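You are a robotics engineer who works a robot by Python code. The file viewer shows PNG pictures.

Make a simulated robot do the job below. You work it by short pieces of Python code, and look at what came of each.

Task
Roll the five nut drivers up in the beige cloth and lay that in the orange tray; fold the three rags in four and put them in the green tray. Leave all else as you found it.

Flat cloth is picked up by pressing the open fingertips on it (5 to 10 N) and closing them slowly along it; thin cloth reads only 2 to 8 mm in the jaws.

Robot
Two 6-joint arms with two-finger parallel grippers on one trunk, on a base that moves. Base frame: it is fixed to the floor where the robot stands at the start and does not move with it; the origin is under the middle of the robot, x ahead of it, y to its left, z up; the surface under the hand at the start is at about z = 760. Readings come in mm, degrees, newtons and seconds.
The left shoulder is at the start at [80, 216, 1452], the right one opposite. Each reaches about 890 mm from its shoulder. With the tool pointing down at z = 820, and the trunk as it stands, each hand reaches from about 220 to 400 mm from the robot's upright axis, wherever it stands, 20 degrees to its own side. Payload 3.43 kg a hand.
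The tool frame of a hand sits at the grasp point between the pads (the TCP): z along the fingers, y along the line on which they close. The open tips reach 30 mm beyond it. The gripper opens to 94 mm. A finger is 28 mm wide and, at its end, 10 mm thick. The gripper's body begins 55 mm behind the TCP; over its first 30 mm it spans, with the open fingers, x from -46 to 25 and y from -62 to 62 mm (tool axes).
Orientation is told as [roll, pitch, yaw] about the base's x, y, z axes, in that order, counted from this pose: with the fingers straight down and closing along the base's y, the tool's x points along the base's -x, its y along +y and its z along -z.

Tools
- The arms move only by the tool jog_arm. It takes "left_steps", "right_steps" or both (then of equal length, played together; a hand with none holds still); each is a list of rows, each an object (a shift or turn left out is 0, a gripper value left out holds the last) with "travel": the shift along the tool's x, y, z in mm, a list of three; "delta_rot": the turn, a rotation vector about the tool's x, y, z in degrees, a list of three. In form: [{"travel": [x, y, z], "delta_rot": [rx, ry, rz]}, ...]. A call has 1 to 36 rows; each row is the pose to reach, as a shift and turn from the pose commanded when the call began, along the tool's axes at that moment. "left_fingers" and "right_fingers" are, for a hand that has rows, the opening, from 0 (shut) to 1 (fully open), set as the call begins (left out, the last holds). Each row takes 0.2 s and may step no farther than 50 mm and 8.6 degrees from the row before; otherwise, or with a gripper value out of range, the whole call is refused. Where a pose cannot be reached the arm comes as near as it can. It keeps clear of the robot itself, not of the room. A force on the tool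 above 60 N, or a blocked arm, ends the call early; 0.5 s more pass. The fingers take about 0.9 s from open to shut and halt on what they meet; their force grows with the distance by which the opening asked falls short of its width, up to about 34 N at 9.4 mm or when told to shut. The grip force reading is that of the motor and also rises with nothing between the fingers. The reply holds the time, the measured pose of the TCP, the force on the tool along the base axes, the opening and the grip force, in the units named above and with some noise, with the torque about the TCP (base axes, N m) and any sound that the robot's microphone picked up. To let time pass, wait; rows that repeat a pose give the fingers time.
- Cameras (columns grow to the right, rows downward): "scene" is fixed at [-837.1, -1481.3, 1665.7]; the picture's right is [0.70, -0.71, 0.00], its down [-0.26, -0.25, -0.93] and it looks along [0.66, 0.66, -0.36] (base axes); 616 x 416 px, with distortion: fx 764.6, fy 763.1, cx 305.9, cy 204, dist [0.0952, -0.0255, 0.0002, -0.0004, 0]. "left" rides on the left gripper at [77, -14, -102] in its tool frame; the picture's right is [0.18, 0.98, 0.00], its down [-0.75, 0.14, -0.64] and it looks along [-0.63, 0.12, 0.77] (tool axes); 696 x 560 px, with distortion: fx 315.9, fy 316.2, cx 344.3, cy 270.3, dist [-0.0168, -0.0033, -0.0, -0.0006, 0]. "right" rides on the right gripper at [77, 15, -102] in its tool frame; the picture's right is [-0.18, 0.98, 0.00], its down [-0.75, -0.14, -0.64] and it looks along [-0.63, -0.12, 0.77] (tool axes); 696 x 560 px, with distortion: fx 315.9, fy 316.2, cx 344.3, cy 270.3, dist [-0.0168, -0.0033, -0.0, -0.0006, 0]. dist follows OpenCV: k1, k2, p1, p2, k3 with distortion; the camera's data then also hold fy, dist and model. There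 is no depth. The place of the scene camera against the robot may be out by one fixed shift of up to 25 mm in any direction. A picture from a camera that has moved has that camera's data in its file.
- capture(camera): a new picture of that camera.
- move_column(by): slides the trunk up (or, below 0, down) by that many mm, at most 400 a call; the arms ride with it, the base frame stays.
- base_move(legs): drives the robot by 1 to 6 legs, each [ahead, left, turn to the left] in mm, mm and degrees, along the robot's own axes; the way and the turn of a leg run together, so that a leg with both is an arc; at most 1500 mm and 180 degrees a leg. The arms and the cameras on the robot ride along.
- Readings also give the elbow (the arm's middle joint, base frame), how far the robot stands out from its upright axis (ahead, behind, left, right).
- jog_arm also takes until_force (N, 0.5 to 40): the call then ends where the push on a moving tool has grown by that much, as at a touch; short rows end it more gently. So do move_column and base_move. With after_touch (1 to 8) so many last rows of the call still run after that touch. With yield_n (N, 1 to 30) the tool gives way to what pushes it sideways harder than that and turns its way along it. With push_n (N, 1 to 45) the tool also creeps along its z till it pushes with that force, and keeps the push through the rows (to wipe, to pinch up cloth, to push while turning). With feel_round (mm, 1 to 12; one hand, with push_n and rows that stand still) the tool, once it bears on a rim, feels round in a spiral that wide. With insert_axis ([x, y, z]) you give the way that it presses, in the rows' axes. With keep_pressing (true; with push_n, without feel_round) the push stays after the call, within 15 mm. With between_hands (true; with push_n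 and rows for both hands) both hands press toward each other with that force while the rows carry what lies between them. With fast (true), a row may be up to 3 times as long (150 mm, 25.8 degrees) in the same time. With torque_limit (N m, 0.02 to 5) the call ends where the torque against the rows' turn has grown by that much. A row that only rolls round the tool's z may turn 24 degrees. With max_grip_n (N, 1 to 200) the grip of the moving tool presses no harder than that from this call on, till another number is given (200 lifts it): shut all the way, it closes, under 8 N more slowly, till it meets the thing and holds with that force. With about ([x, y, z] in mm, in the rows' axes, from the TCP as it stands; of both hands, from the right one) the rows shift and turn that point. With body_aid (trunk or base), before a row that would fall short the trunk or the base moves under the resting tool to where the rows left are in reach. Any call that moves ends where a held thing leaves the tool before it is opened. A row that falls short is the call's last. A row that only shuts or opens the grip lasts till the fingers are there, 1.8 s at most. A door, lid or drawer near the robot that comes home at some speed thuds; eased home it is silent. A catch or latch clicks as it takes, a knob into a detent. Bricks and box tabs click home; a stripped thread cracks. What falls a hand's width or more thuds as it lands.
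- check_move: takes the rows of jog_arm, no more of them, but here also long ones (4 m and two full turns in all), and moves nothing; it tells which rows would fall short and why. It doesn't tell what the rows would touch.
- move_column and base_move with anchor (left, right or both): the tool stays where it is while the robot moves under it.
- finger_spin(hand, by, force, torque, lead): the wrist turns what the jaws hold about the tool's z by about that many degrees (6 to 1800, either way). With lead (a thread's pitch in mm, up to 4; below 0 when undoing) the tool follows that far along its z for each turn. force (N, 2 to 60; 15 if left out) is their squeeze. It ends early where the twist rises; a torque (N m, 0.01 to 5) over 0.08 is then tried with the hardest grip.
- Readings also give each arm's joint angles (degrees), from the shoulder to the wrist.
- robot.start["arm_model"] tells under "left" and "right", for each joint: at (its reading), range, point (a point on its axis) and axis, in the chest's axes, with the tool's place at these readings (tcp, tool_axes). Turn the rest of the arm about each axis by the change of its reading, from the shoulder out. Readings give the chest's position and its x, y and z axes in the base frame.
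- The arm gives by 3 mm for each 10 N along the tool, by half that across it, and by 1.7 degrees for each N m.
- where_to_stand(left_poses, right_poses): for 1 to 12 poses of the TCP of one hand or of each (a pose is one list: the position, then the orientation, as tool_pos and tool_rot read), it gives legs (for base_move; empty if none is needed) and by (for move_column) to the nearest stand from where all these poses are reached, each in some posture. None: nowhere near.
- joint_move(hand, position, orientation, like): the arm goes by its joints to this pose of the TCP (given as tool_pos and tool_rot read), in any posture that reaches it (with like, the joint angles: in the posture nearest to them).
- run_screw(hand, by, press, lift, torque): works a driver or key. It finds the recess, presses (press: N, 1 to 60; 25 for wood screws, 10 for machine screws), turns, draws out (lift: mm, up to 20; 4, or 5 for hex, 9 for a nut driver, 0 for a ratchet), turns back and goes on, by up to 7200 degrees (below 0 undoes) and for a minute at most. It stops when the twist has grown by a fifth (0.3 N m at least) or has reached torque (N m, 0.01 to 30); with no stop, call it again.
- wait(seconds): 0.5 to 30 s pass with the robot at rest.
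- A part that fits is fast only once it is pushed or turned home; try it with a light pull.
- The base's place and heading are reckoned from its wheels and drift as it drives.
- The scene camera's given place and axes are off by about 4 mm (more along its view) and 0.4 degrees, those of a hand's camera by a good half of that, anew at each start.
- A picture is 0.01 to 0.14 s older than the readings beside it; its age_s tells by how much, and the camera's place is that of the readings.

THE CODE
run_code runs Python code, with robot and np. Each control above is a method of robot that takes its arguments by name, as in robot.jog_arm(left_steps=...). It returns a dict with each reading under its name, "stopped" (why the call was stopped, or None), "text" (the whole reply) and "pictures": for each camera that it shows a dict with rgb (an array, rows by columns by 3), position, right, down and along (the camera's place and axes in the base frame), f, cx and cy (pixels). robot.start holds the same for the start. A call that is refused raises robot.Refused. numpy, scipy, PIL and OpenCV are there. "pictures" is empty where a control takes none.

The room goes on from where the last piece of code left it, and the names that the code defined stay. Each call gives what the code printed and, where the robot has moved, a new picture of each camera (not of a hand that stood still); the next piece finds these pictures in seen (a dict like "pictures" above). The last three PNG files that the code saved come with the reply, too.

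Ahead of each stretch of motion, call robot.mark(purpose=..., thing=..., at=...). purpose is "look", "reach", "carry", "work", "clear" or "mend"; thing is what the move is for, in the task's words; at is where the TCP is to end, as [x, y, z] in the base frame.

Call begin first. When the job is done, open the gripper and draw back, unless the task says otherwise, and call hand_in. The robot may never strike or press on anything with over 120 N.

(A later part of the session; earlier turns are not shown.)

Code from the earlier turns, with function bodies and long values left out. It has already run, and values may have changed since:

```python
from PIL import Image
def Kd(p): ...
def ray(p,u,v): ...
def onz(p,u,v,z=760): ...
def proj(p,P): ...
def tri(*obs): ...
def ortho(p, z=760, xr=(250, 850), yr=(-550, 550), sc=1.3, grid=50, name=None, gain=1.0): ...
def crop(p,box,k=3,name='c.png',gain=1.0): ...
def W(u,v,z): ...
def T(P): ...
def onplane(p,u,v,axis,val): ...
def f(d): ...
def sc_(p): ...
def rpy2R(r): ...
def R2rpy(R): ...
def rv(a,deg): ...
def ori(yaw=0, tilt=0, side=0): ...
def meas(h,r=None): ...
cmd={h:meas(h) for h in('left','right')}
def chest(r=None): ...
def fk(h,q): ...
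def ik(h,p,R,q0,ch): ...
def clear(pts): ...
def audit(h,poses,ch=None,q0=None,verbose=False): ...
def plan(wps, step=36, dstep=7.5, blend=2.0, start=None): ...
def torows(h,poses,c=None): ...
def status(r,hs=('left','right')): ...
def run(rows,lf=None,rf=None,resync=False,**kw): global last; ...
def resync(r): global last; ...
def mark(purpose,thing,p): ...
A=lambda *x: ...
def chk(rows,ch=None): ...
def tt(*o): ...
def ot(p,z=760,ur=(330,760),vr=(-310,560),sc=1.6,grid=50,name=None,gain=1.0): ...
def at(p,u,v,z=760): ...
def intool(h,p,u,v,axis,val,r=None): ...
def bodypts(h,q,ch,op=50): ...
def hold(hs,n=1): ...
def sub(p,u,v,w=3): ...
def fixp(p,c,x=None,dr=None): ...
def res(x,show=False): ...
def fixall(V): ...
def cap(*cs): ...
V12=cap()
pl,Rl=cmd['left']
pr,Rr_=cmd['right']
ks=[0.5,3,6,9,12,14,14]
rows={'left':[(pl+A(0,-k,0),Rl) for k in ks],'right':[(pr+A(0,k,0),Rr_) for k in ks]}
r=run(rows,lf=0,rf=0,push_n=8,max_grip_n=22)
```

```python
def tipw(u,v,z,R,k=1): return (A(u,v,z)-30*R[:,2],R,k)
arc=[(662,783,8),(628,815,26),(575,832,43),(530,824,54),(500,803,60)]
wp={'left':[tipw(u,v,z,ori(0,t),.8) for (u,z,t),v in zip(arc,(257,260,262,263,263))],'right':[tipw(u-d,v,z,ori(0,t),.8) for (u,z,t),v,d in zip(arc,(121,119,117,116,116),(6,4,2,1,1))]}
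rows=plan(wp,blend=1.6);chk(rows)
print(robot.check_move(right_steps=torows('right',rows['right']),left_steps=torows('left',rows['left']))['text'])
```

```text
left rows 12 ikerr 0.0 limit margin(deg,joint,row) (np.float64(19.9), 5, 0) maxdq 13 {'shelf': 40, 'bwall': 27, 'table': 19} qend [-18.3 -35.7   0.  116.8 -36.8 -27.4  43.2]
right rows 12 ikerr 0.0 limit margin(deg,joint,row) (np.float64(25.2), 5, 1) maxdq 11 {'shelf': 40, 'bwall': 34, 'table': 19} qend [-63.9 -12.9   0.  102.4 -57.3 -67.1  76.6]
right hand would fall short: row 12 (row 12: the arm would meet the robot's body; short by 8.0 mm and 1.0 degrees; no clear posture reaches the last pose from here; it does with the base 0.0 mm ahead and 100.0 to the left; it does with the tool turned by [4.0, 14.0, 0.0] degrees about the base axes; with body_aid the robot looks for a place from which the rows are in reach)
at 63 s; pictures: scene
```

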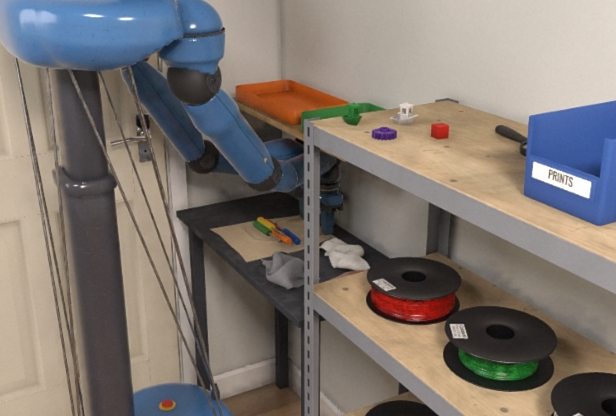

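```python
def cm(rows,**kw):
    t=robot.check_move(**{h+'_steps':torows(h,rows[h][:36]) for h in rows},**kw)['text'];print(t[:600]);return t.strip()=='every row is in reach'
wp={'left':[tipw(u,v,z,ori(0,t,-s*.3),.8) for (u,z,t),v,s in zip(arc,(257,260,262,263,263),(0,3,7,11,13))],
    'right':[tipw(u-d,v,z,ori(0,t,s),.8) for (u,z,t),v,d,s in zip(arc,(121,119,117,116,116),(6,4,2,1,1),(0,3,7,11,13))]}
rows=plan(wp,blend=1.6);chk(rows)
if cm(rows):
    mark('work','fold the beige cloth over the nut drivers',wp['left'][-1][0])
    r=run(rows,resync=True)
    V13=cap();crop(V13['scene'],(190,170,350,300),6,'a.png',1.3)
```

```text
left rows 13 ikerr 0.0 limit margin(deg,joint,row) (np.float64(19.9), 5, 0) maxdq 11 {'shelf': 39, 'bwall': 27, 'table': 20} qend [-11.2 -36.2   0.  116.9 -16.4 -21.7  21.1]
right rows 13 ikerr 0.0 limit margin(deg,joint,row) (np.float64(25.2), 5, 1) maxdq 10 {'shelf': 40, 'bwall': 33, 'table': 19} qend [-56.8 -19.6   0.  107.1 -51.6 -47.7  71.2]
every row is in reach
t 66.3 stopped: None
  left tcp [475.  264.1 816.6] dcmd [ 0.9 -0.9 -1.4] dang 0.5 F [ 2.4 -0.3  2.9] w 1.7 gf 20.9
  right tcp [473.5 110.6 815.2] dcmd [-0.2  1.4 -2.4] dang 0.1 F [-0.1 -1.4  1.1] w 1.7 gf 21.3
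  | left joints allow a turn about the tool's z of: [190.0, -150.0] / right joints allow a turn about the tool's z of: [100.0, -240.0]
at 66 s; pictures: scene, right, left, a.png
```

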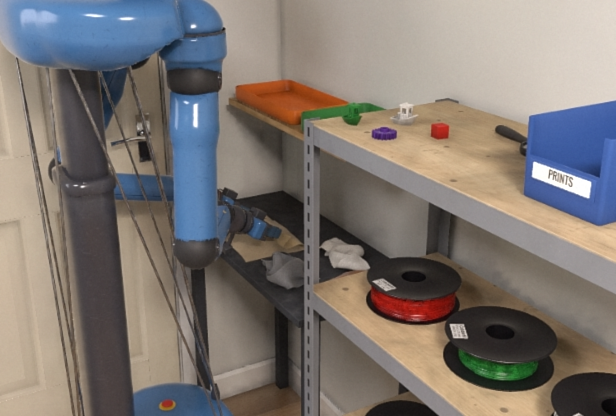

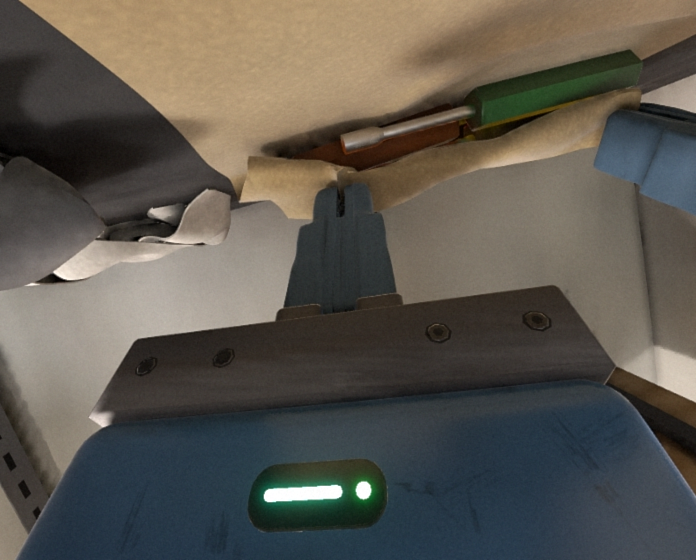

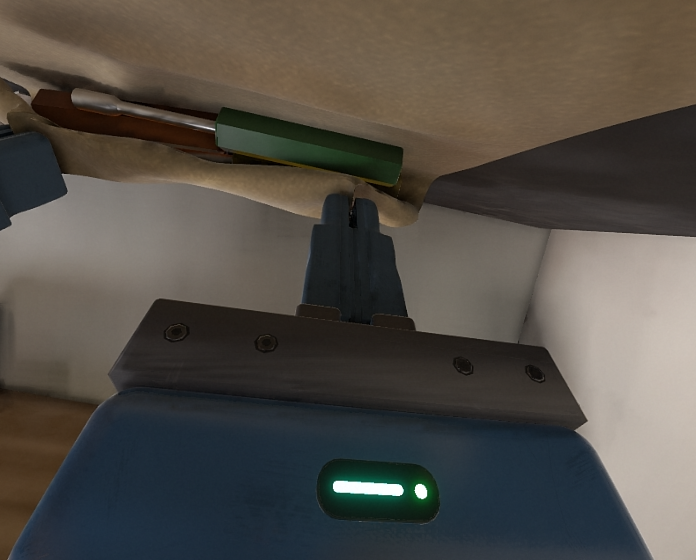

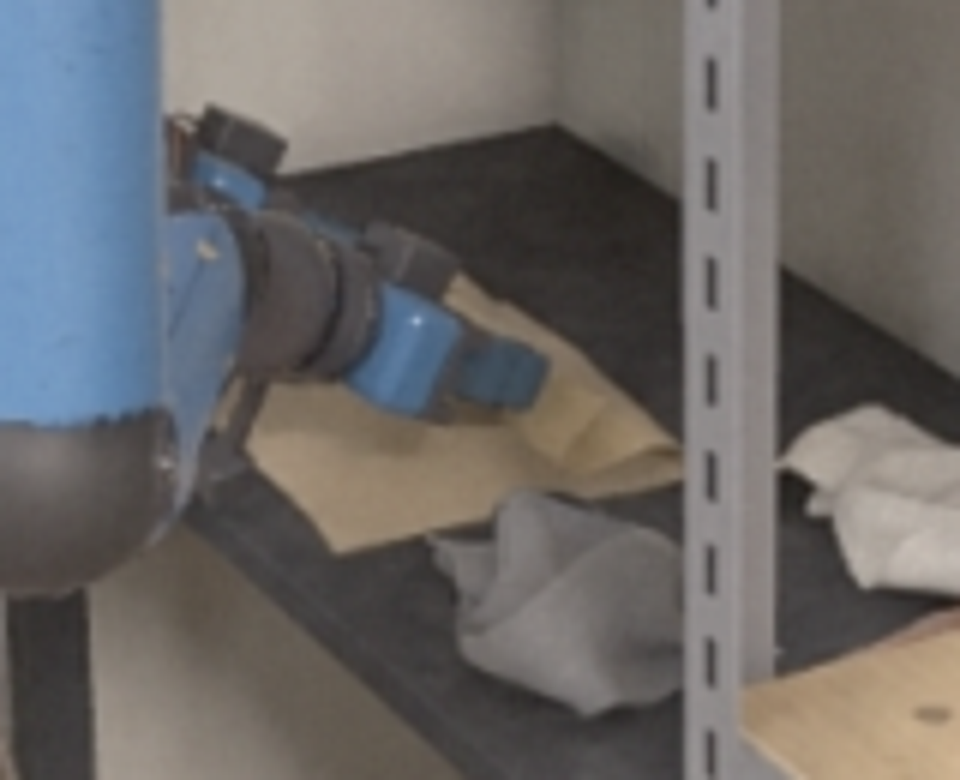

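```python
l,r_,s_=V13['left'],V13['right'],V13['scene']
print('green tip',tt((l,76,97),(r_,344,145)),'green junction',tt((l,218,126),(r_,472,111)),'green butt',tt((l,401,166),(r_,640,70)))
print('fold right end',at(s_,303,247,768),at(r_,236,196,760),'corner',at(s_,286,249,770))
print('near corners',at(s_,246,262,760))
crop(r_,(200,30,696,260),3,'a.png',1.3);crop(l,(0,50,480,260),3,'b.png',1.5)
```

```text
green tip (array([507.1, 125.4, 768.2]), [1.2, 1.1]) green junction (array([507.7, 192.9, 768.2]), [0.3, 0.3]) green butt (array([502.2, 283.4, 770. ]), [1.3, 1.3])
fold right end [547.9  63.6 768. ] [620.2  45.  760. ] corner [497.8  72.1 770. ]
near corners [372.9  71.8 760. ]
at 66 s; pictures: a.png, b.png
```

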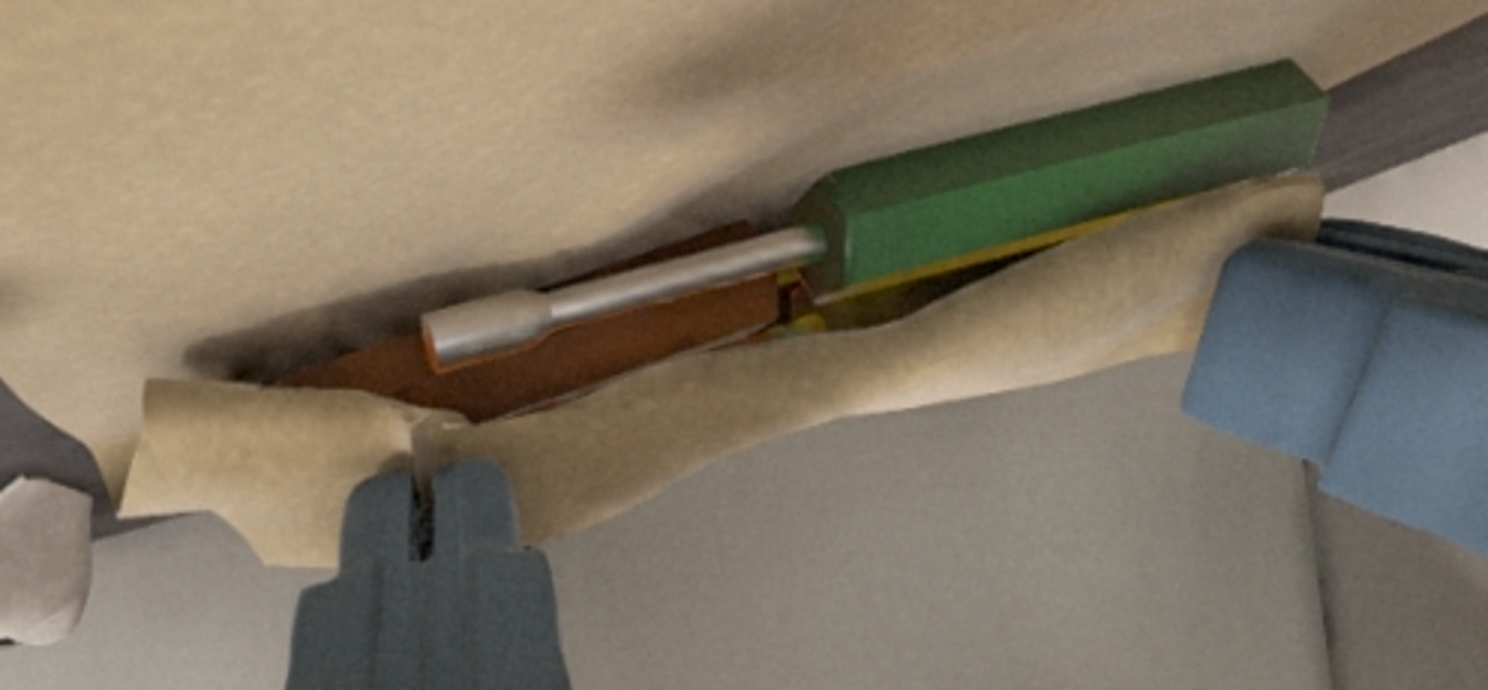

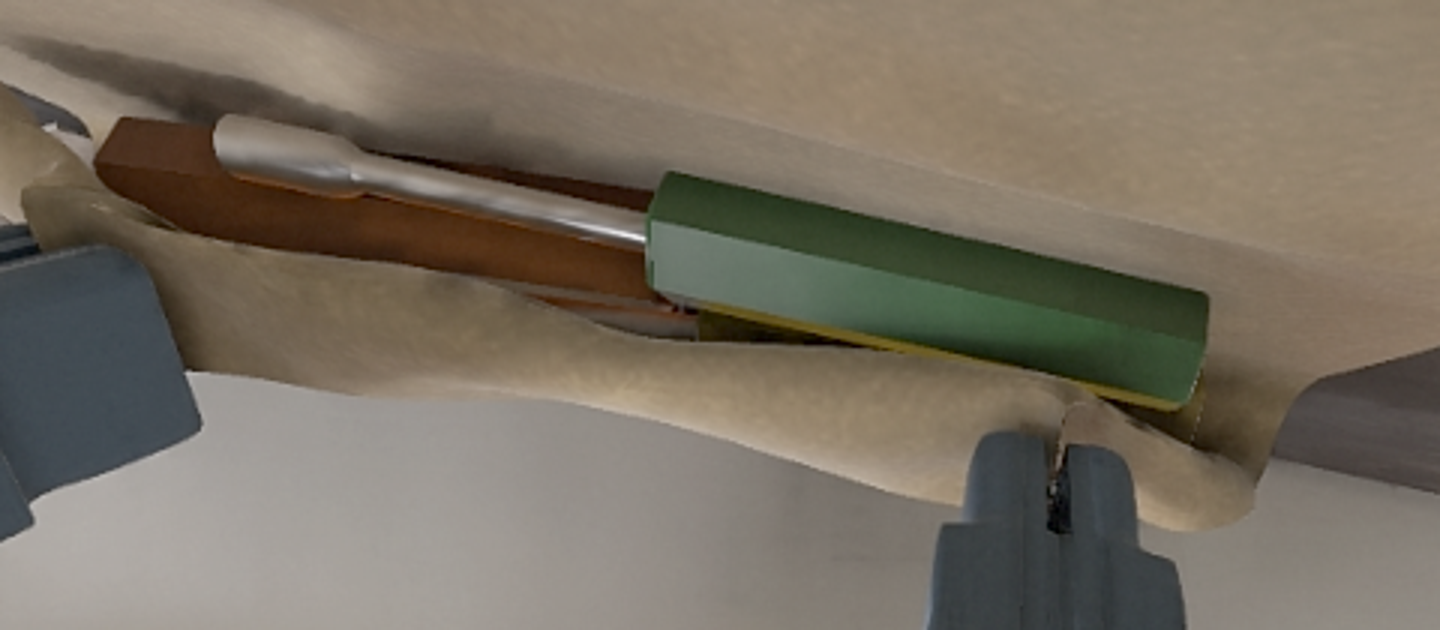

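```python
rows=plan({h:[(cmd[h][0]+A(-12,0,-12),cmd[h][1],.3)] for h in cmd},blend=1.0);chk(rows)
if cm(rows):
    r=run(rows)
    V14=cap('left','right')
    mark('clear','beige cloth',cmd['left'][0]+A(-20,0,40))
    r=run(hold(('left','right'),1),lf=30,rf=30,max_grip_n=200)
    V15=cap();crop(V15['scene'],(190,170,350,300),6,'a.png',1.3)
```

```text
left rows 3 ikerr 0.0 limit margin(deg,joint,row) (np.float64(28.7), 1, 2) maxdq 3 {'table': 13} qend [-13.1 -37.3   0.  115.1 -23.2 -19.9  29. ]
right rows 3 ikerr 0.0 limit margin(deg,joint,row) (np.float64(40.7), 3, 0) maxdq 2 {'table': 12} qend [-59.7 -20.1   0.  104.9 -54.9 -48.4  76.4]
every row is in reach
t 67.4 stopped: None
  left tcp [462.5 264.4 804.2] dcmd [-0.5  0.3 -0.4] dang 0.2 F [ 2.7 -0.5  4.4] w 1.7 gf 20.4
  right tcp [461.4 110.9 802.9] dcmd [-0.1  0.3 -0.3] dang 0.1 F [ 0.6 -1.8  2.4] w 1.7 gf 21.0
  | left joints allow a turn about the tool's z of: [200.0, -140.0] / right joints allow a turn about the tool's z of: [90.0, -250.0]
t 68.3 stopped: None
  left tcp [462.5 264.4 803.9] dcmd [-0.5  0.3 -0.7] dang 0.1 F [ 2.5 -0.5  4.4] w 29.9 gf 0.0
  right tcp [461.4 110.9 802.7] dcmd [-0.1  0.3 -0.5] dang 0.1 F [ 0.6 -2.1  2.9] w 29.9 gf 0.1
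  | left joints allow a turn about the tool's z of: [200.0, -140.0] / right joints allow a turn about the tool's z of: [90.0, -250.0]
at 68 s; pictures: scene, right, left, a.png
```

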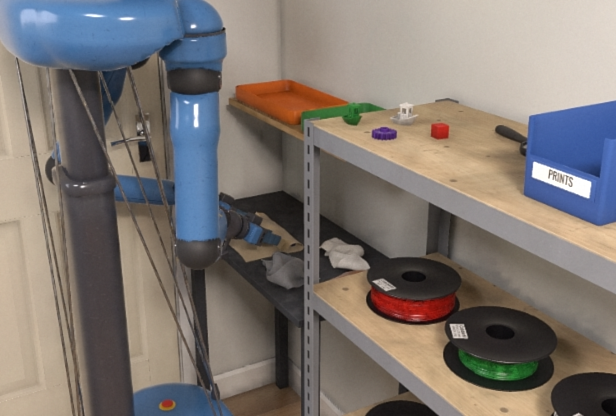

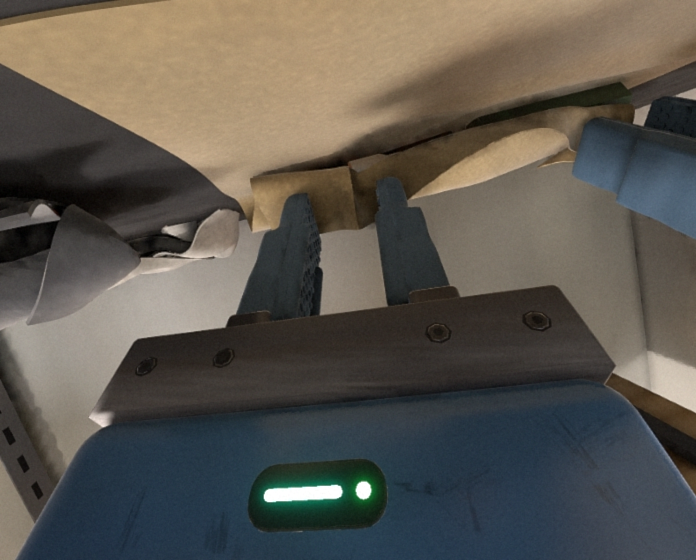

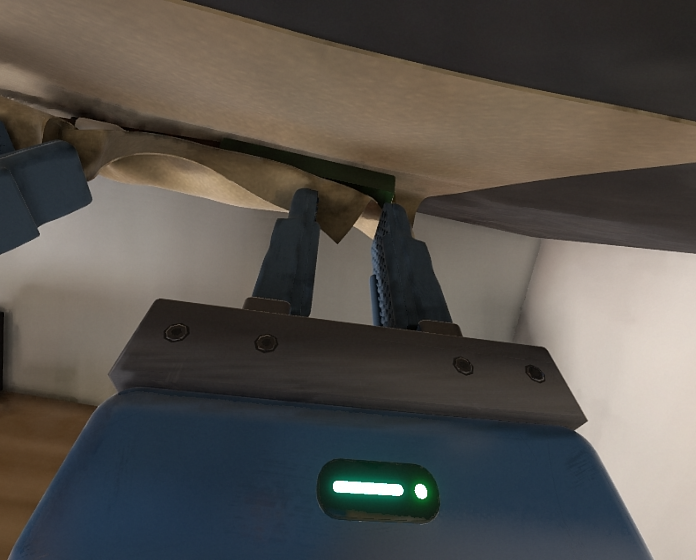

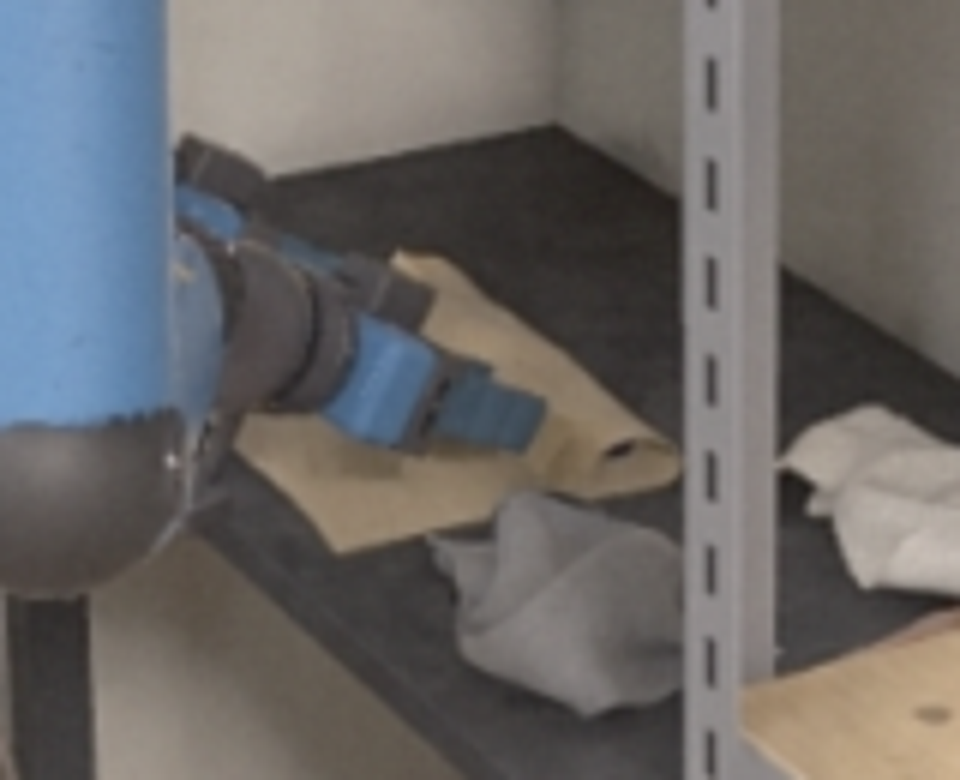

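```python
def rollpose(h,uc,zc,tilt,d=16,off=0,v=None,side=10,yaw=0,vc=None):
    # tool straddling the roll's axis at (uc,zc); d: tip depth past the axis; off: shift along the closing line (far +)
    v=v if v is not None else (245 if h=='left' else 138)
    R=ori(-90 if h=='left' else 90,tilt,-side if h=='left' else side)
    far=rv([0,1,0],-tilt)@A(1,0,0)
    p=A(uc,v,zc)+R[:,2]*(d-30)+far*off
    if yaw:
        Z=rv([0,0,1],yaw);c=A(uc,191 if vc is None else vc,zc);p=c+Z@(p-c);R=Z@R
    return p,R
for zc_ in (1370,1390,1410):
    ch=(chest()[0]*[1,1,0]+[0,0,zc_],chest()[1])
    for h in('left','right'):
        q0=np.array([-15,0,0,100,0,-100,-75.]) if h=='left' else np.array([-35,10,0,90,0,-100,-55.])
        print(zc_,end=' ');audit(h,[rollpose(h,520,808,t) for t in range(-28,72,7)],ch,q0)
rows=plan({h:[(cmd[h][0]+A(-32,0,6),cmd[h][1],.6)] for h in cmd},blend=1.0)
cm(rows)
```

```text
1370 left rows 15 ikerr 0.0 limit margin(deg,joint,row) (np.float64(-3.2), 5, 0) maxdq 64 {'shelf': 41, 'table': 26} qend [ -8.1 -28.3   0.   96.6 -46.8   3.  -40.4]
1370 right rows 15 ikerr 0.0 limit margin(deg,joint,row) (np.float64(9.2), 5, 0) maxdq 29 {'shelf': 41, 'table': 26} qend [-58.2  -9.9   0.   83.5 -78.3 -45.    7.4]
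1390 left rows 15 ikerr 0.0 limit margin(deg,joint,row) (np.float64(0.5), 5, 0) maxdq 47 {'shelf': 41, 'table': 26} qend [ -8.1 -26.8   0.   91.6 -21.6   5.8 -65.6]
1390 right rows 15 ikerr 0.0 limit margin(deg,joint,row) (np.float64(13.2), 5, 0) maxdq 34 {'shelf': 37, 'table': 26} qend [-58.2  -8.5   0.   78.2 -82.2 -44.4  12.8]
1410 left rows 15 ikerr 0.0 limit margin(deg,joint,row) (np.float64(4.4), 5, 0) maxdq 60 {'shelf': 41, 'table': 26} qend [ -8.1 -25.    0.   86.4 -13.6   9.1 -73.7]
1410 right rows 15 ikerr 0.0 limit margin(deg,joint,row) (np.float64(17.5), 5, 0) maxdq 40 {'shelf': 25, 'trays': 49, 'table': 26} qend [-58.2  -6.8   0.   72.5 -86.3 -44.   18.6]
right hand would fall short: row 2, 3 (row 2: the arm would meet the robot's body; short by 13.0 mm and 0.0 degrees; no clear posture reaches the last pose from here; it does with the base 0.0 mm ahead and 100.0 to the left; it does with the tool turned by [1.0, 15.0, 2.0] degrees about the base axes; with body_aid the robot looks for a place from which the rows are in reach)
at 68 s; pictures: scene
```

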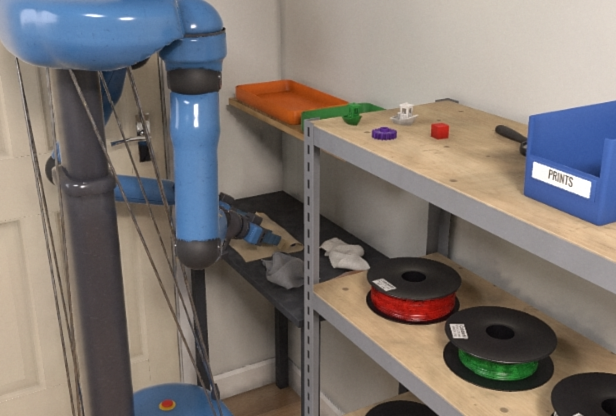

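```python
rows=plan({'left':[(cmd['left'][0]+A(-16,0,8),ori(0,53,-4),.6),(A(452,262,830),ori(-8,40,-4))],'right':[(cmd['right'][0]+A(-16,0,8),ori(0,53,13),.6),(A(452,112,830),ori(8,40,13))]},blend=1.3);chk(rows)
if cm(rows):
    r=run(rows)
    V16=cap('left','right')
    r=robot.move_column(by=65);resync(r)
    V17=cap()
    Image.fromarray(np.vstack([ot(V17['left'],780,(440,620),(40,340),4,20,gain=1.3),ot(V17['right'],780,(440,620),(40,340),4,20,gain=1.3)])).save('a.png')
    crop(V17['scene'],(190,170,350,300),6,'b.png',1.3)
```

```text
left rows 5 ikerr 0.0 limit margin(deg,joint,row) (np.float64(18.8), 3, 4) maxdq 11 {'table': 20} qend [-10.5 -34.2   0.  128.2  -3.6 -54.    2.4]
right rows 5 ikerr 0.0 limit margin(deg,joint,row) (np.float64(29.4), 3, 4) maxdq 11 {'table': 19} qend [-52.8 -17.8   0.  117.6 -23.4 -64.9  43.1]
every row is in reach
t 69.9 stopped: None
  left tcp [450.7 262.2 829.6] dcmd [-1.3  0.2 -0.4] dang 0.2 F [-1.9  0.6  2.1] w 29.9 gf 0.0
  right tcp [451.8 111.9 829.9] dcmd [-0.2 -0.1 -0.1] dang 0.5 F [ 0.3 -1.3  1.1] w 29.9 gf 0.1
  | left joints allow a turn about the tool's z of: [170.0, -170.0] / right joints allow a turn about the tool's z of: [130.0, -210.0]
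t 71.2 stopped: None
  left tcp [451.  262.4 894. ] dcmd [0. 0. 0.] dang 0.0 F [1.1 0.7 2.2] w 29.9 gf 0.1
  right tcp [452.1 112.  895. ] dcmd [0. 0. 0.] dang 0.0 F [ 0.3 -2.3  0.3] w 29.9 gf 0.1
  base [97.  90.8] -15.3 chest [  96.4   88.4 1386.4]
at 71 s; pictures: scene, right, left, a.png, b.png
```

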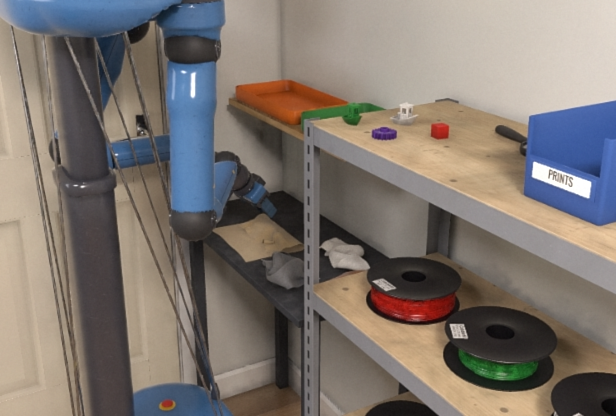

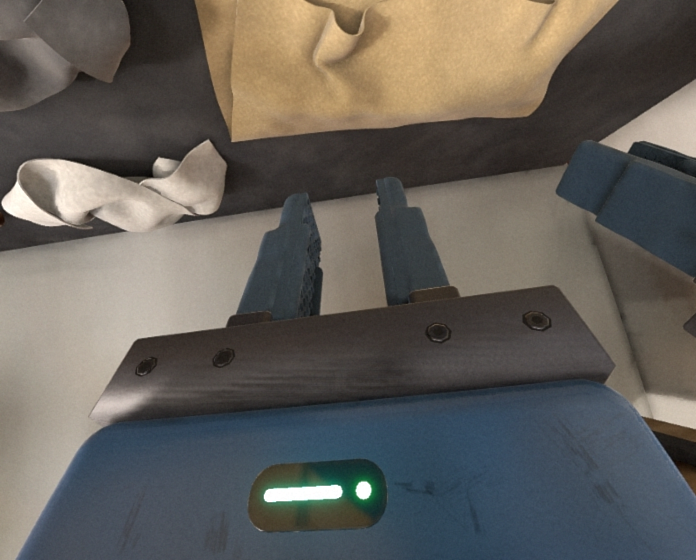

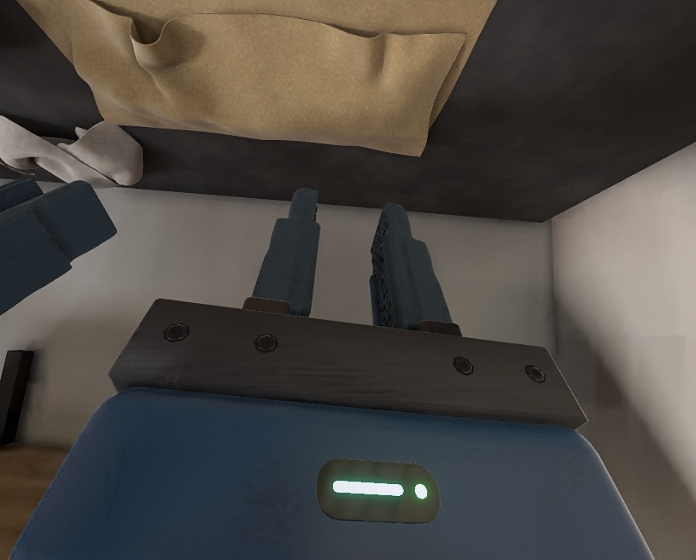

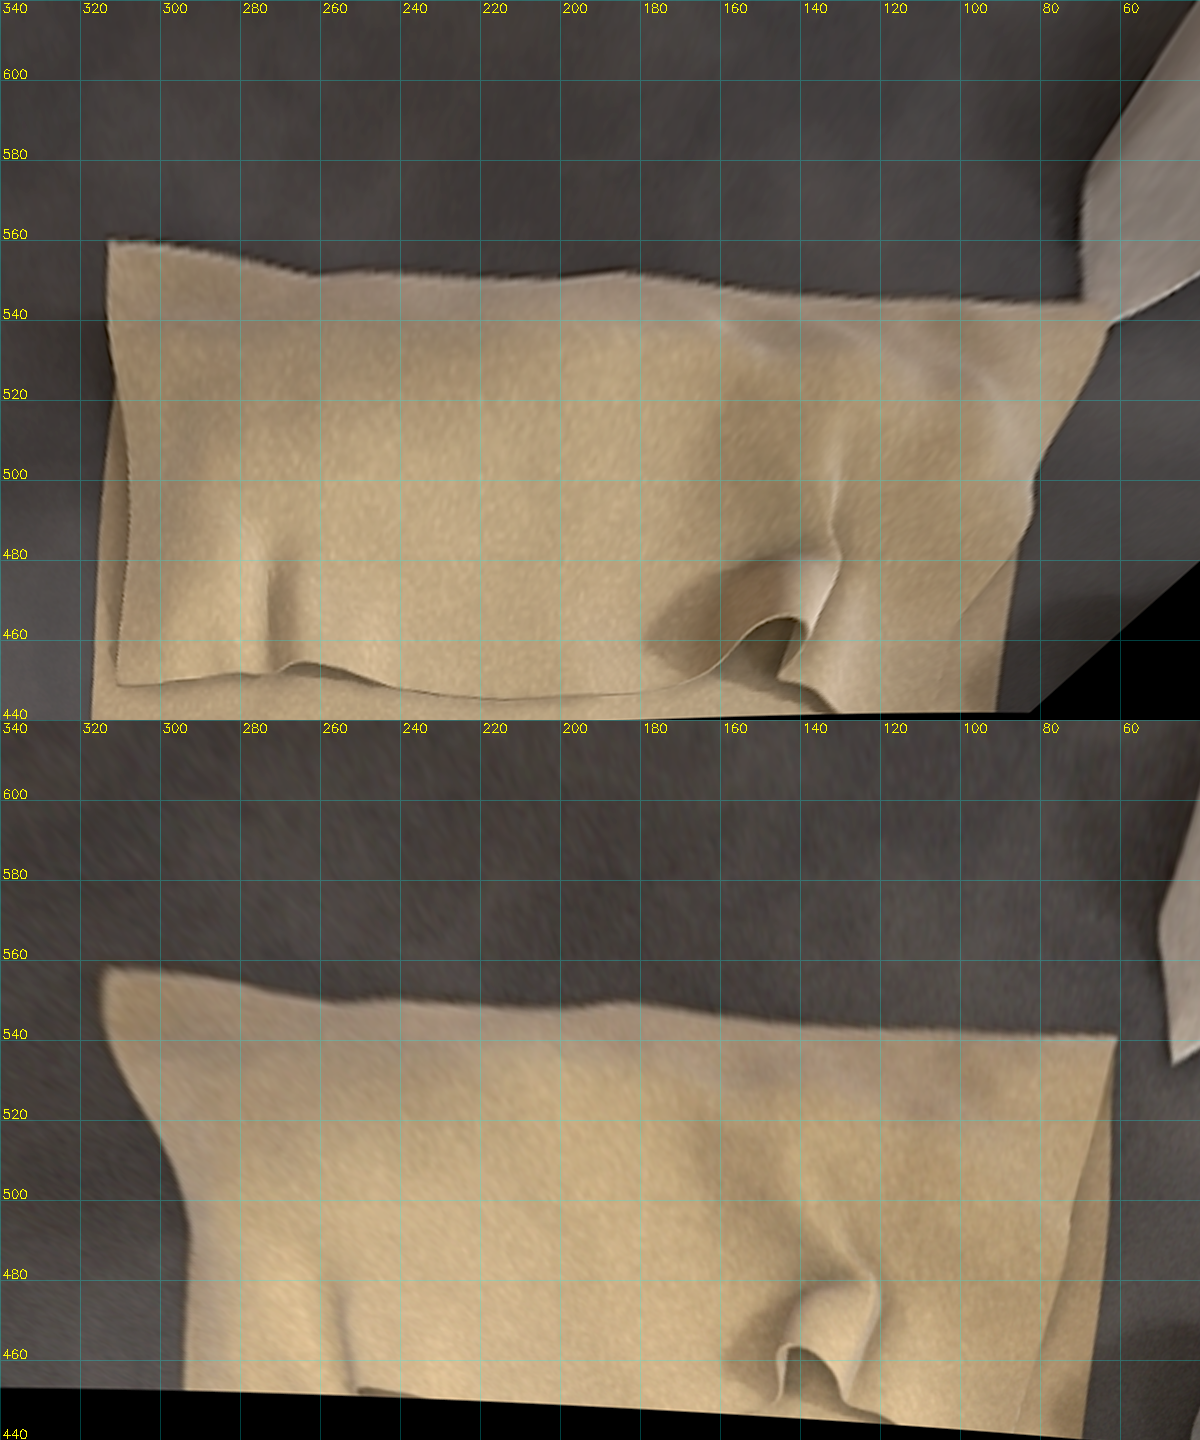

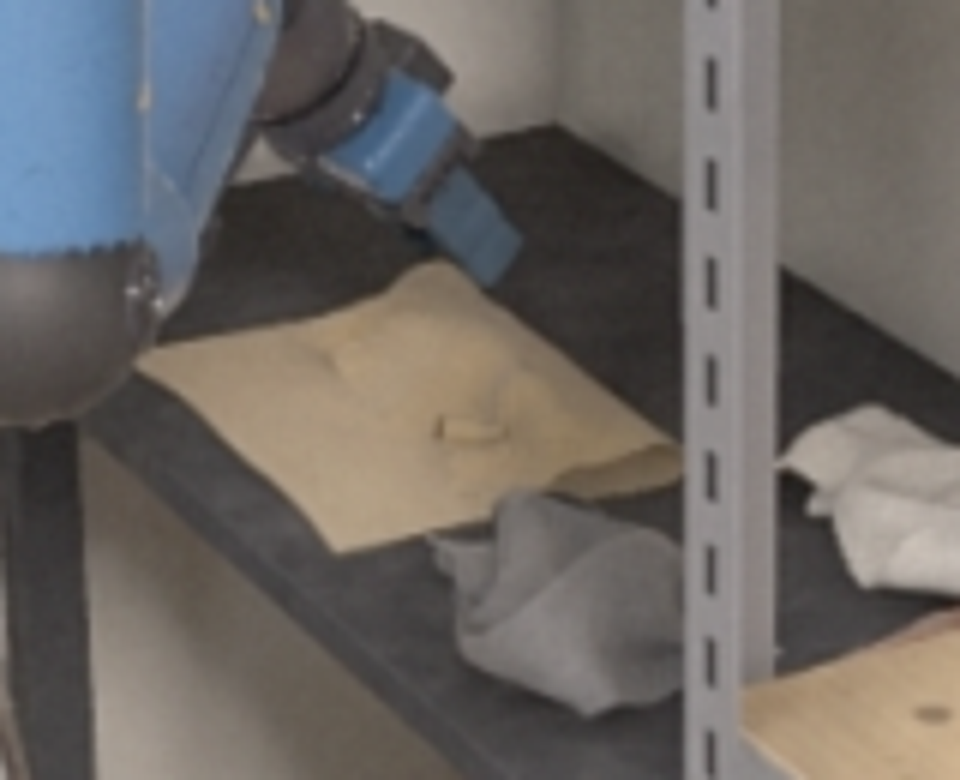

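```python
SIDE={'left':6,'right':10}
def rp(h,uc,zc,tilt,**k): return rollpose(h,uc,zc,tilt,side=SIDE[h],**k)
wp={'left':[(A(490,272,875),ori(-50,20,-5)),(rp('left',519,835,3)[0]+A(0,14,0),rp('left',519,835,3)[1]),rp('left',519,822,2)],
    'right':[(A(490,108,875),ori(50,20,12)),(rp('right',519,835,3)[0]+A(0,-14,0),rp('right',519,835,3)[1]),rp('right',519,822,2)]}
rows=plan(wp,blend=1.5,dstep=8.2);chk(rows)
if cm(rows):
    mark('reach','the cloth with the nut drivers, to roll it',rp('left',519,781,0)[0])
    r=run(rows,lf=86,rf=86)
    V18=cap()
    Image.fromarray(np.hstack([ot(V18['left'],775,(420,600),(130,340),4,20,gain=1.3),ot(V18['right'],775,(420,600),(40,250),4,20,gain=1.3)])).save('a.png')
```

```text
left rows 13 ikerr 0.0 limit margin(deg,joint,row) (np.float64(17.4), 5, 11) maxdq 10 {'shelf': 11, 'trays': 35} qend [ -5.9  -3.2   0.  102.9   5.8 -97.  -83.1]
right rows 13 ikerr 0.0 limit margin(deg,joint,row) (np.float64(23.9), 5, 11) maxdq 11 {'shelf': 13, 'trays': 37} qend [-34.3   7.9   0.   89.7   7.2 -90.2 -55.6]
every row is in reach
t 74.4 stopped: None
  left tcp [518.4 246.1 836.8] dcmd [-0.1 -0.4  0.9] dang 0.4 F [1.2 0.4 0.7] w 86.1 gf 0.1
  right tcp [517.  135.9 835.7] dcmd [-1.5  0.4 -0.1] dang 0.5 F [-0.3 -0.9  1. ] w 86.1 gf 0.1
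  | left joints allow a turn about the tool's z of: [80.0, -250.0] / right joints allow a turn about the tool's z of: [220.0, -110.0]
at 74 s; pictures: scene, right, left, a.png
```

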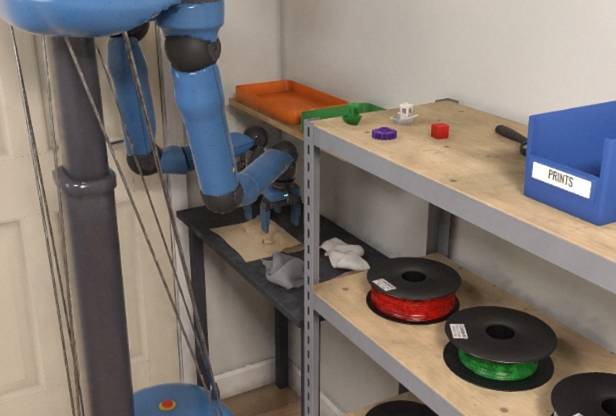

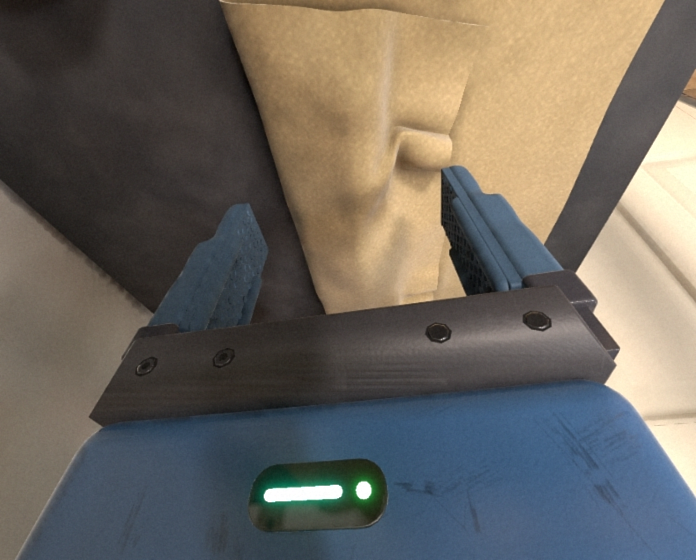

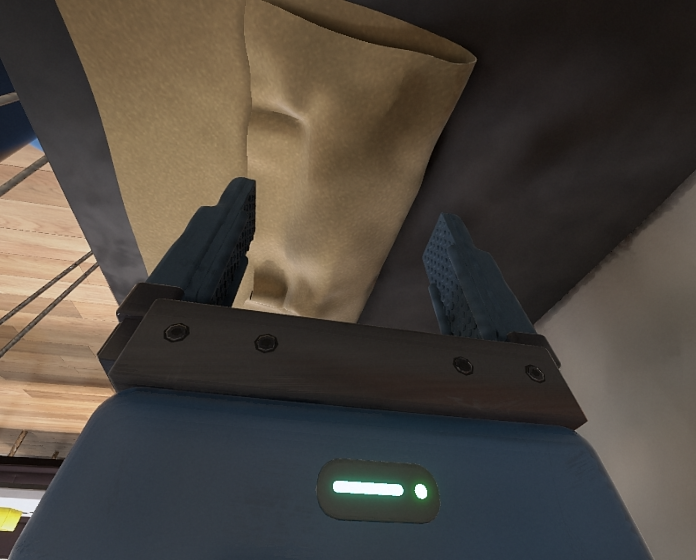

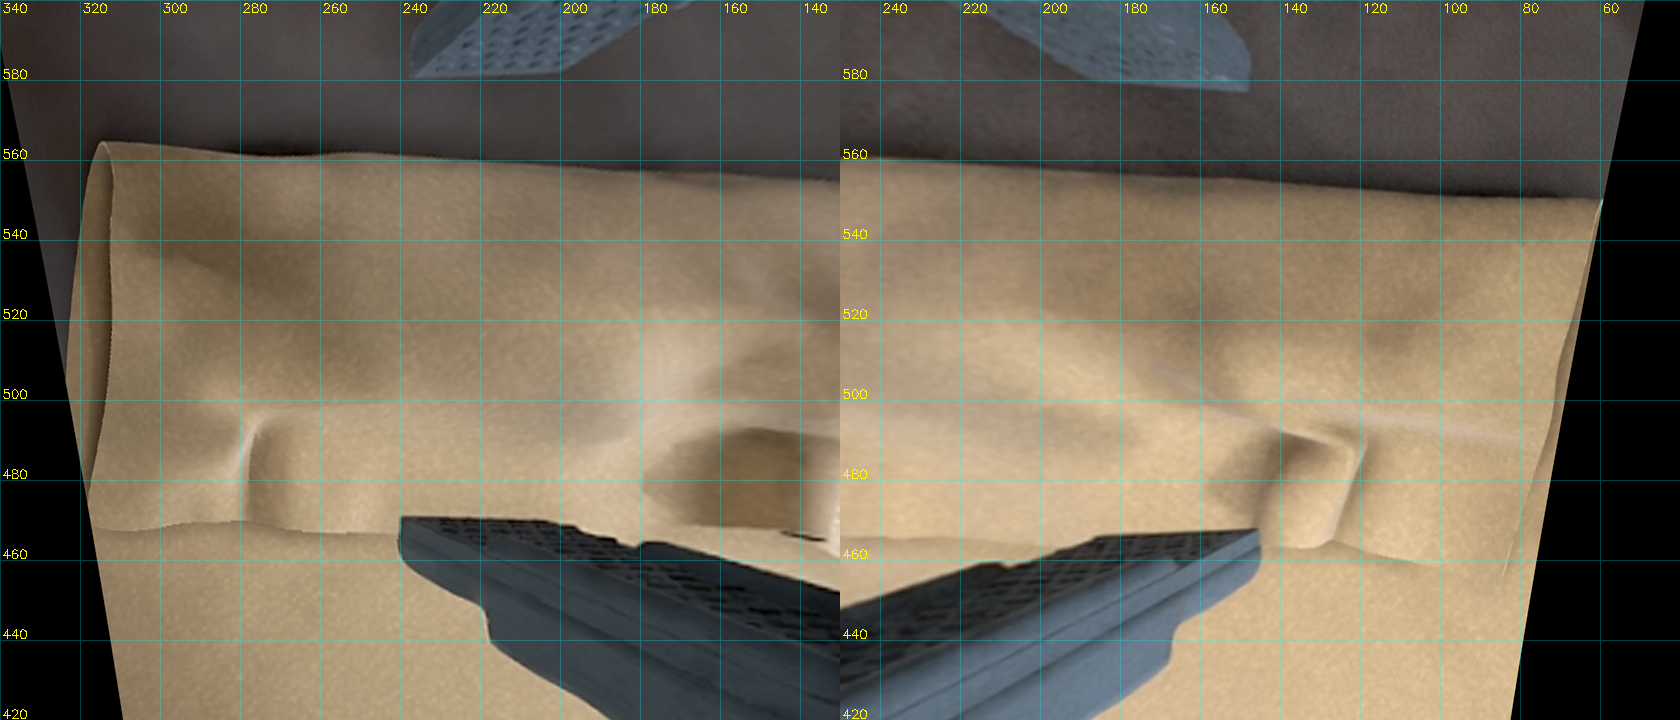

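```python
U0=525.5;YW=-2.5
rows=plan({h:[rp(h,U0,812,0,yaw=YW),(*rp(h,U0,781,0,yaw=YW),.5)] for h in cmd},blend=1.3);chk(rows)
if cm(rows):
    r=run(rows)
    r=run(hold(('left','right'),1),lf=0,rf=0,max_grip_n=14)
```

```text
left rows 4 ikerr 0.0 limit margin(deg,joint,row) (np.float64(18.1), 5, 0) maxdq 4 {'shelf': 32, 'trays': 53} qend [ -5.6  -0.3   0.   92.4   6.  -91.7 -86.5]
right rows 4 ikerr 0.0 limit margin(deg,joint,row) (np.float64(25.4), 5, 0) maxdq 4 {'shelf': 34, 'trays': 55} qend [-33.6   9.7   0.   80.    8.1 -83.8 -54.6]
every row is in reach
t 75.7 stopped: None
  left tcp [527.9 246.3 795.2] dcmd [ 0.  -0.1  0.3] dang 0.2 F [-1.1  1.8  1.9] w 86.1 gf 0.1
  right tcp [522.3 135.9 794.5] dcmd [-0.8  0.3 -0.3] dang 0.5 F [-0.6  0.   0.3] w 86.1 gf 0.0
  | left joints allow a turn about the tool's z of: [80.0, -250.0] / right joints allow a turn about the tool's z of: [220.0, -110.0]
t 79.0 stopped: None
  left tcp [527.4 245.8 796.7] dcmd [-0.6 -0.6  1.8] dang 0.1 F [-3.2  0.3  1.6] w 40.6 gf 12.6
  right tcp [522.7 135.6 794.4] dcmd [-0.4 -0.  -0.4] dang 0.1 F [2.5 0.2 0.1] w 41.5 gf 11.2
  | left joints allow a turn about the tool's z of: [80.0, -250.0] / right joints allow a turn about the tool's z of: [220.0, -110.0]
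at 79 s; pictures: scene, right, left
```

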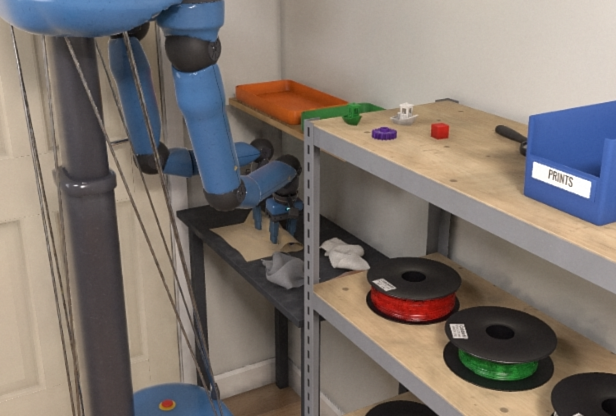

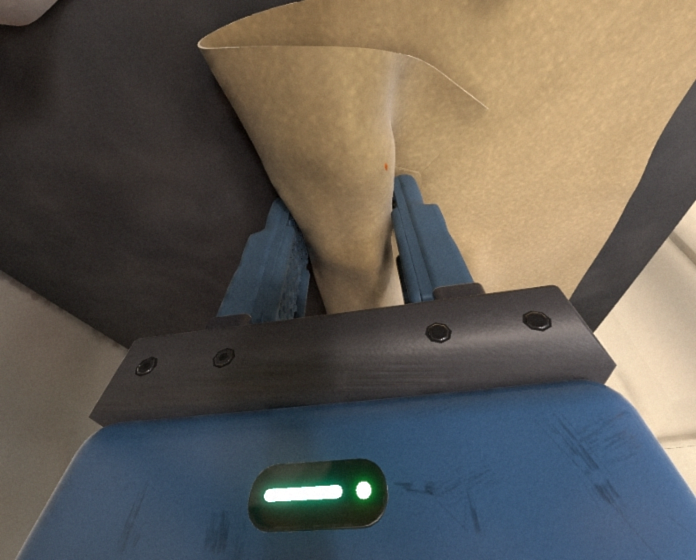

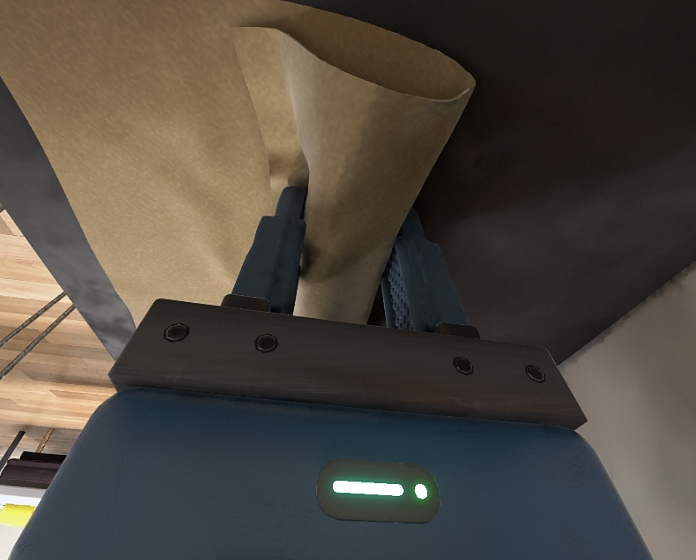

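```python
def turn(hs,uc,zc0,zc1,t0,t1,d,n=None,uc1=None,**k):
    n=n or int(np.ceil(abs(t1-t0)/7.6))+1
    out={h:[] for h in hs}
    w=np.ones(n);w[0]=w[-1]=.5;s=np.cumsum(w)/w.sum()
    for x in s:
        z=zc0+(zc1-zc0)*np.sin(min(1,x*1.15)*np.pi/2)
        for h in hs: out[h].append(rp(h,uc+((uc1 or uc)-uc)*x,z,t0+(t1-t0)*x,d=d,yaw=YW,**k))
    return out
rows=turn(('left','right'),U0,784,812,0,58,19);chk(rows)
print([ (np.round(rows[h][0][0]-cmd[h][0],1)) for h in rows])
if cm(rows):
    mark('work','roll the nut drivers up in the beige cloth',rows['left'][-1][0])
    r=run(rows)
    V19=cap();crop(V19['scene'],(190,170,350,300),6,'a.png',1.3)
```

```text
left rows 9 ikerr 0.0 limit margin(deg,joint,row) (np.float64(26.2), 5, 0) maxdq 12 {'table': 46} qend [ -9.2 -25.9   0.  100.7   0.3 -16.7 -86.7]
right rows 9 ikerr 0.0 limit margin(deg,joint,row) (np.float64(33.2), 5, 0) maxdq 12 {'table': 44} qend [-55.1  -8.3   0.   87.1 -57.  -46.6  -9.1]
[array([-0.7, -0.3,  3.1]), array([-0.7,  0.6,  3.2])]
every row is in reach
t 81.1 stopped: stopped in row 7 (left hand): the held thing left the tool; the commanded pose is now the measured one
  left tcp [520.5 246.2 819.8] dcmd [ 1.9 -0.3  2. ] dang 12.6 F [ 1.  -0.5  1.4] w 9.3 gf 0.1
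  right tcp [514.9 137.  818.3] dcmd [1.  0.5 0.6] dang 12.9 F [-0.3 -1.   0.6] w 8.7 gf 1.6
  | left joints allow a turn about the tool's z of: [80.0, -260.0] / right joints allow a turn about the tool's z of: [200.0, -140.0] / stopped in row 7 (left hand): the held thing left the tool; the commanded pose is now the measured one
at 81 s; pictures: scene, right, left, a.png
```

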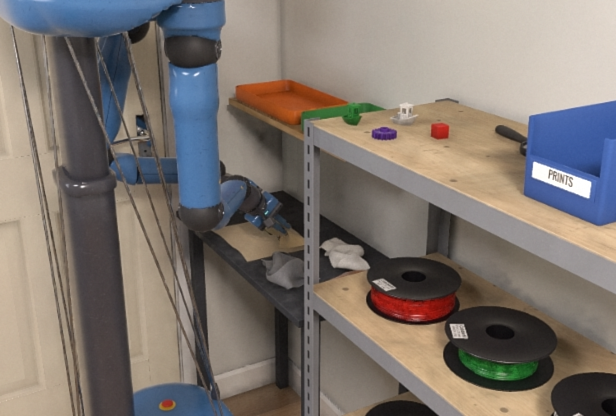

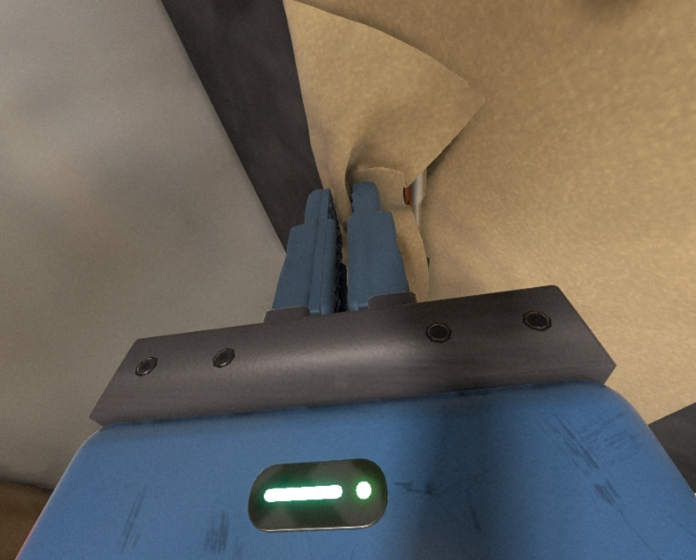

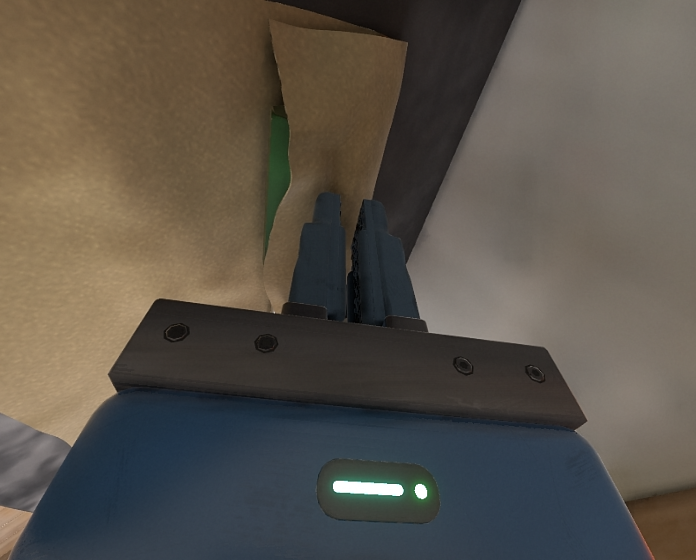

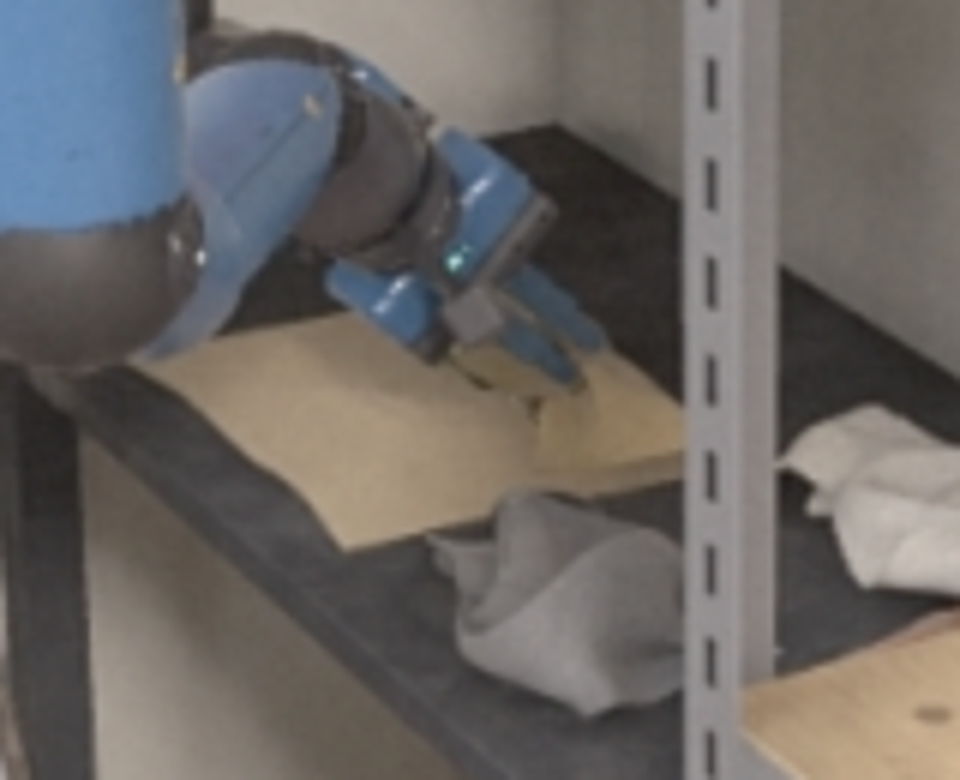

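```python
Image.fromarray(np.hstack([ot(V19['left'],772,(420,620),(130,340),4,20,gain=1.3),ot(V19['right'],772,(420,620),(40,250),4,20,gain=1.3)])).save('a.png')
crop(V19['right'],(250,0,520,320),4,'b.png',1.2);crop(V19['left'],(220,0,450,320),4,'c.png',1.4)
for h in cmd: print(h,cmd[h][0],cmd[h][0]+30*cmd[h][1][:,2],T(V19[h]['position']))
```

```text
left [520.5 246.2 819.8] [541.6 242.1 798.9] [446.8 340.6 876. ]
right [514.9 137.  818.3] [536.  141.3 797.4] [438.9  48.1 870.7]
at 81 s; pictures: a.png, b.png, c.png
```

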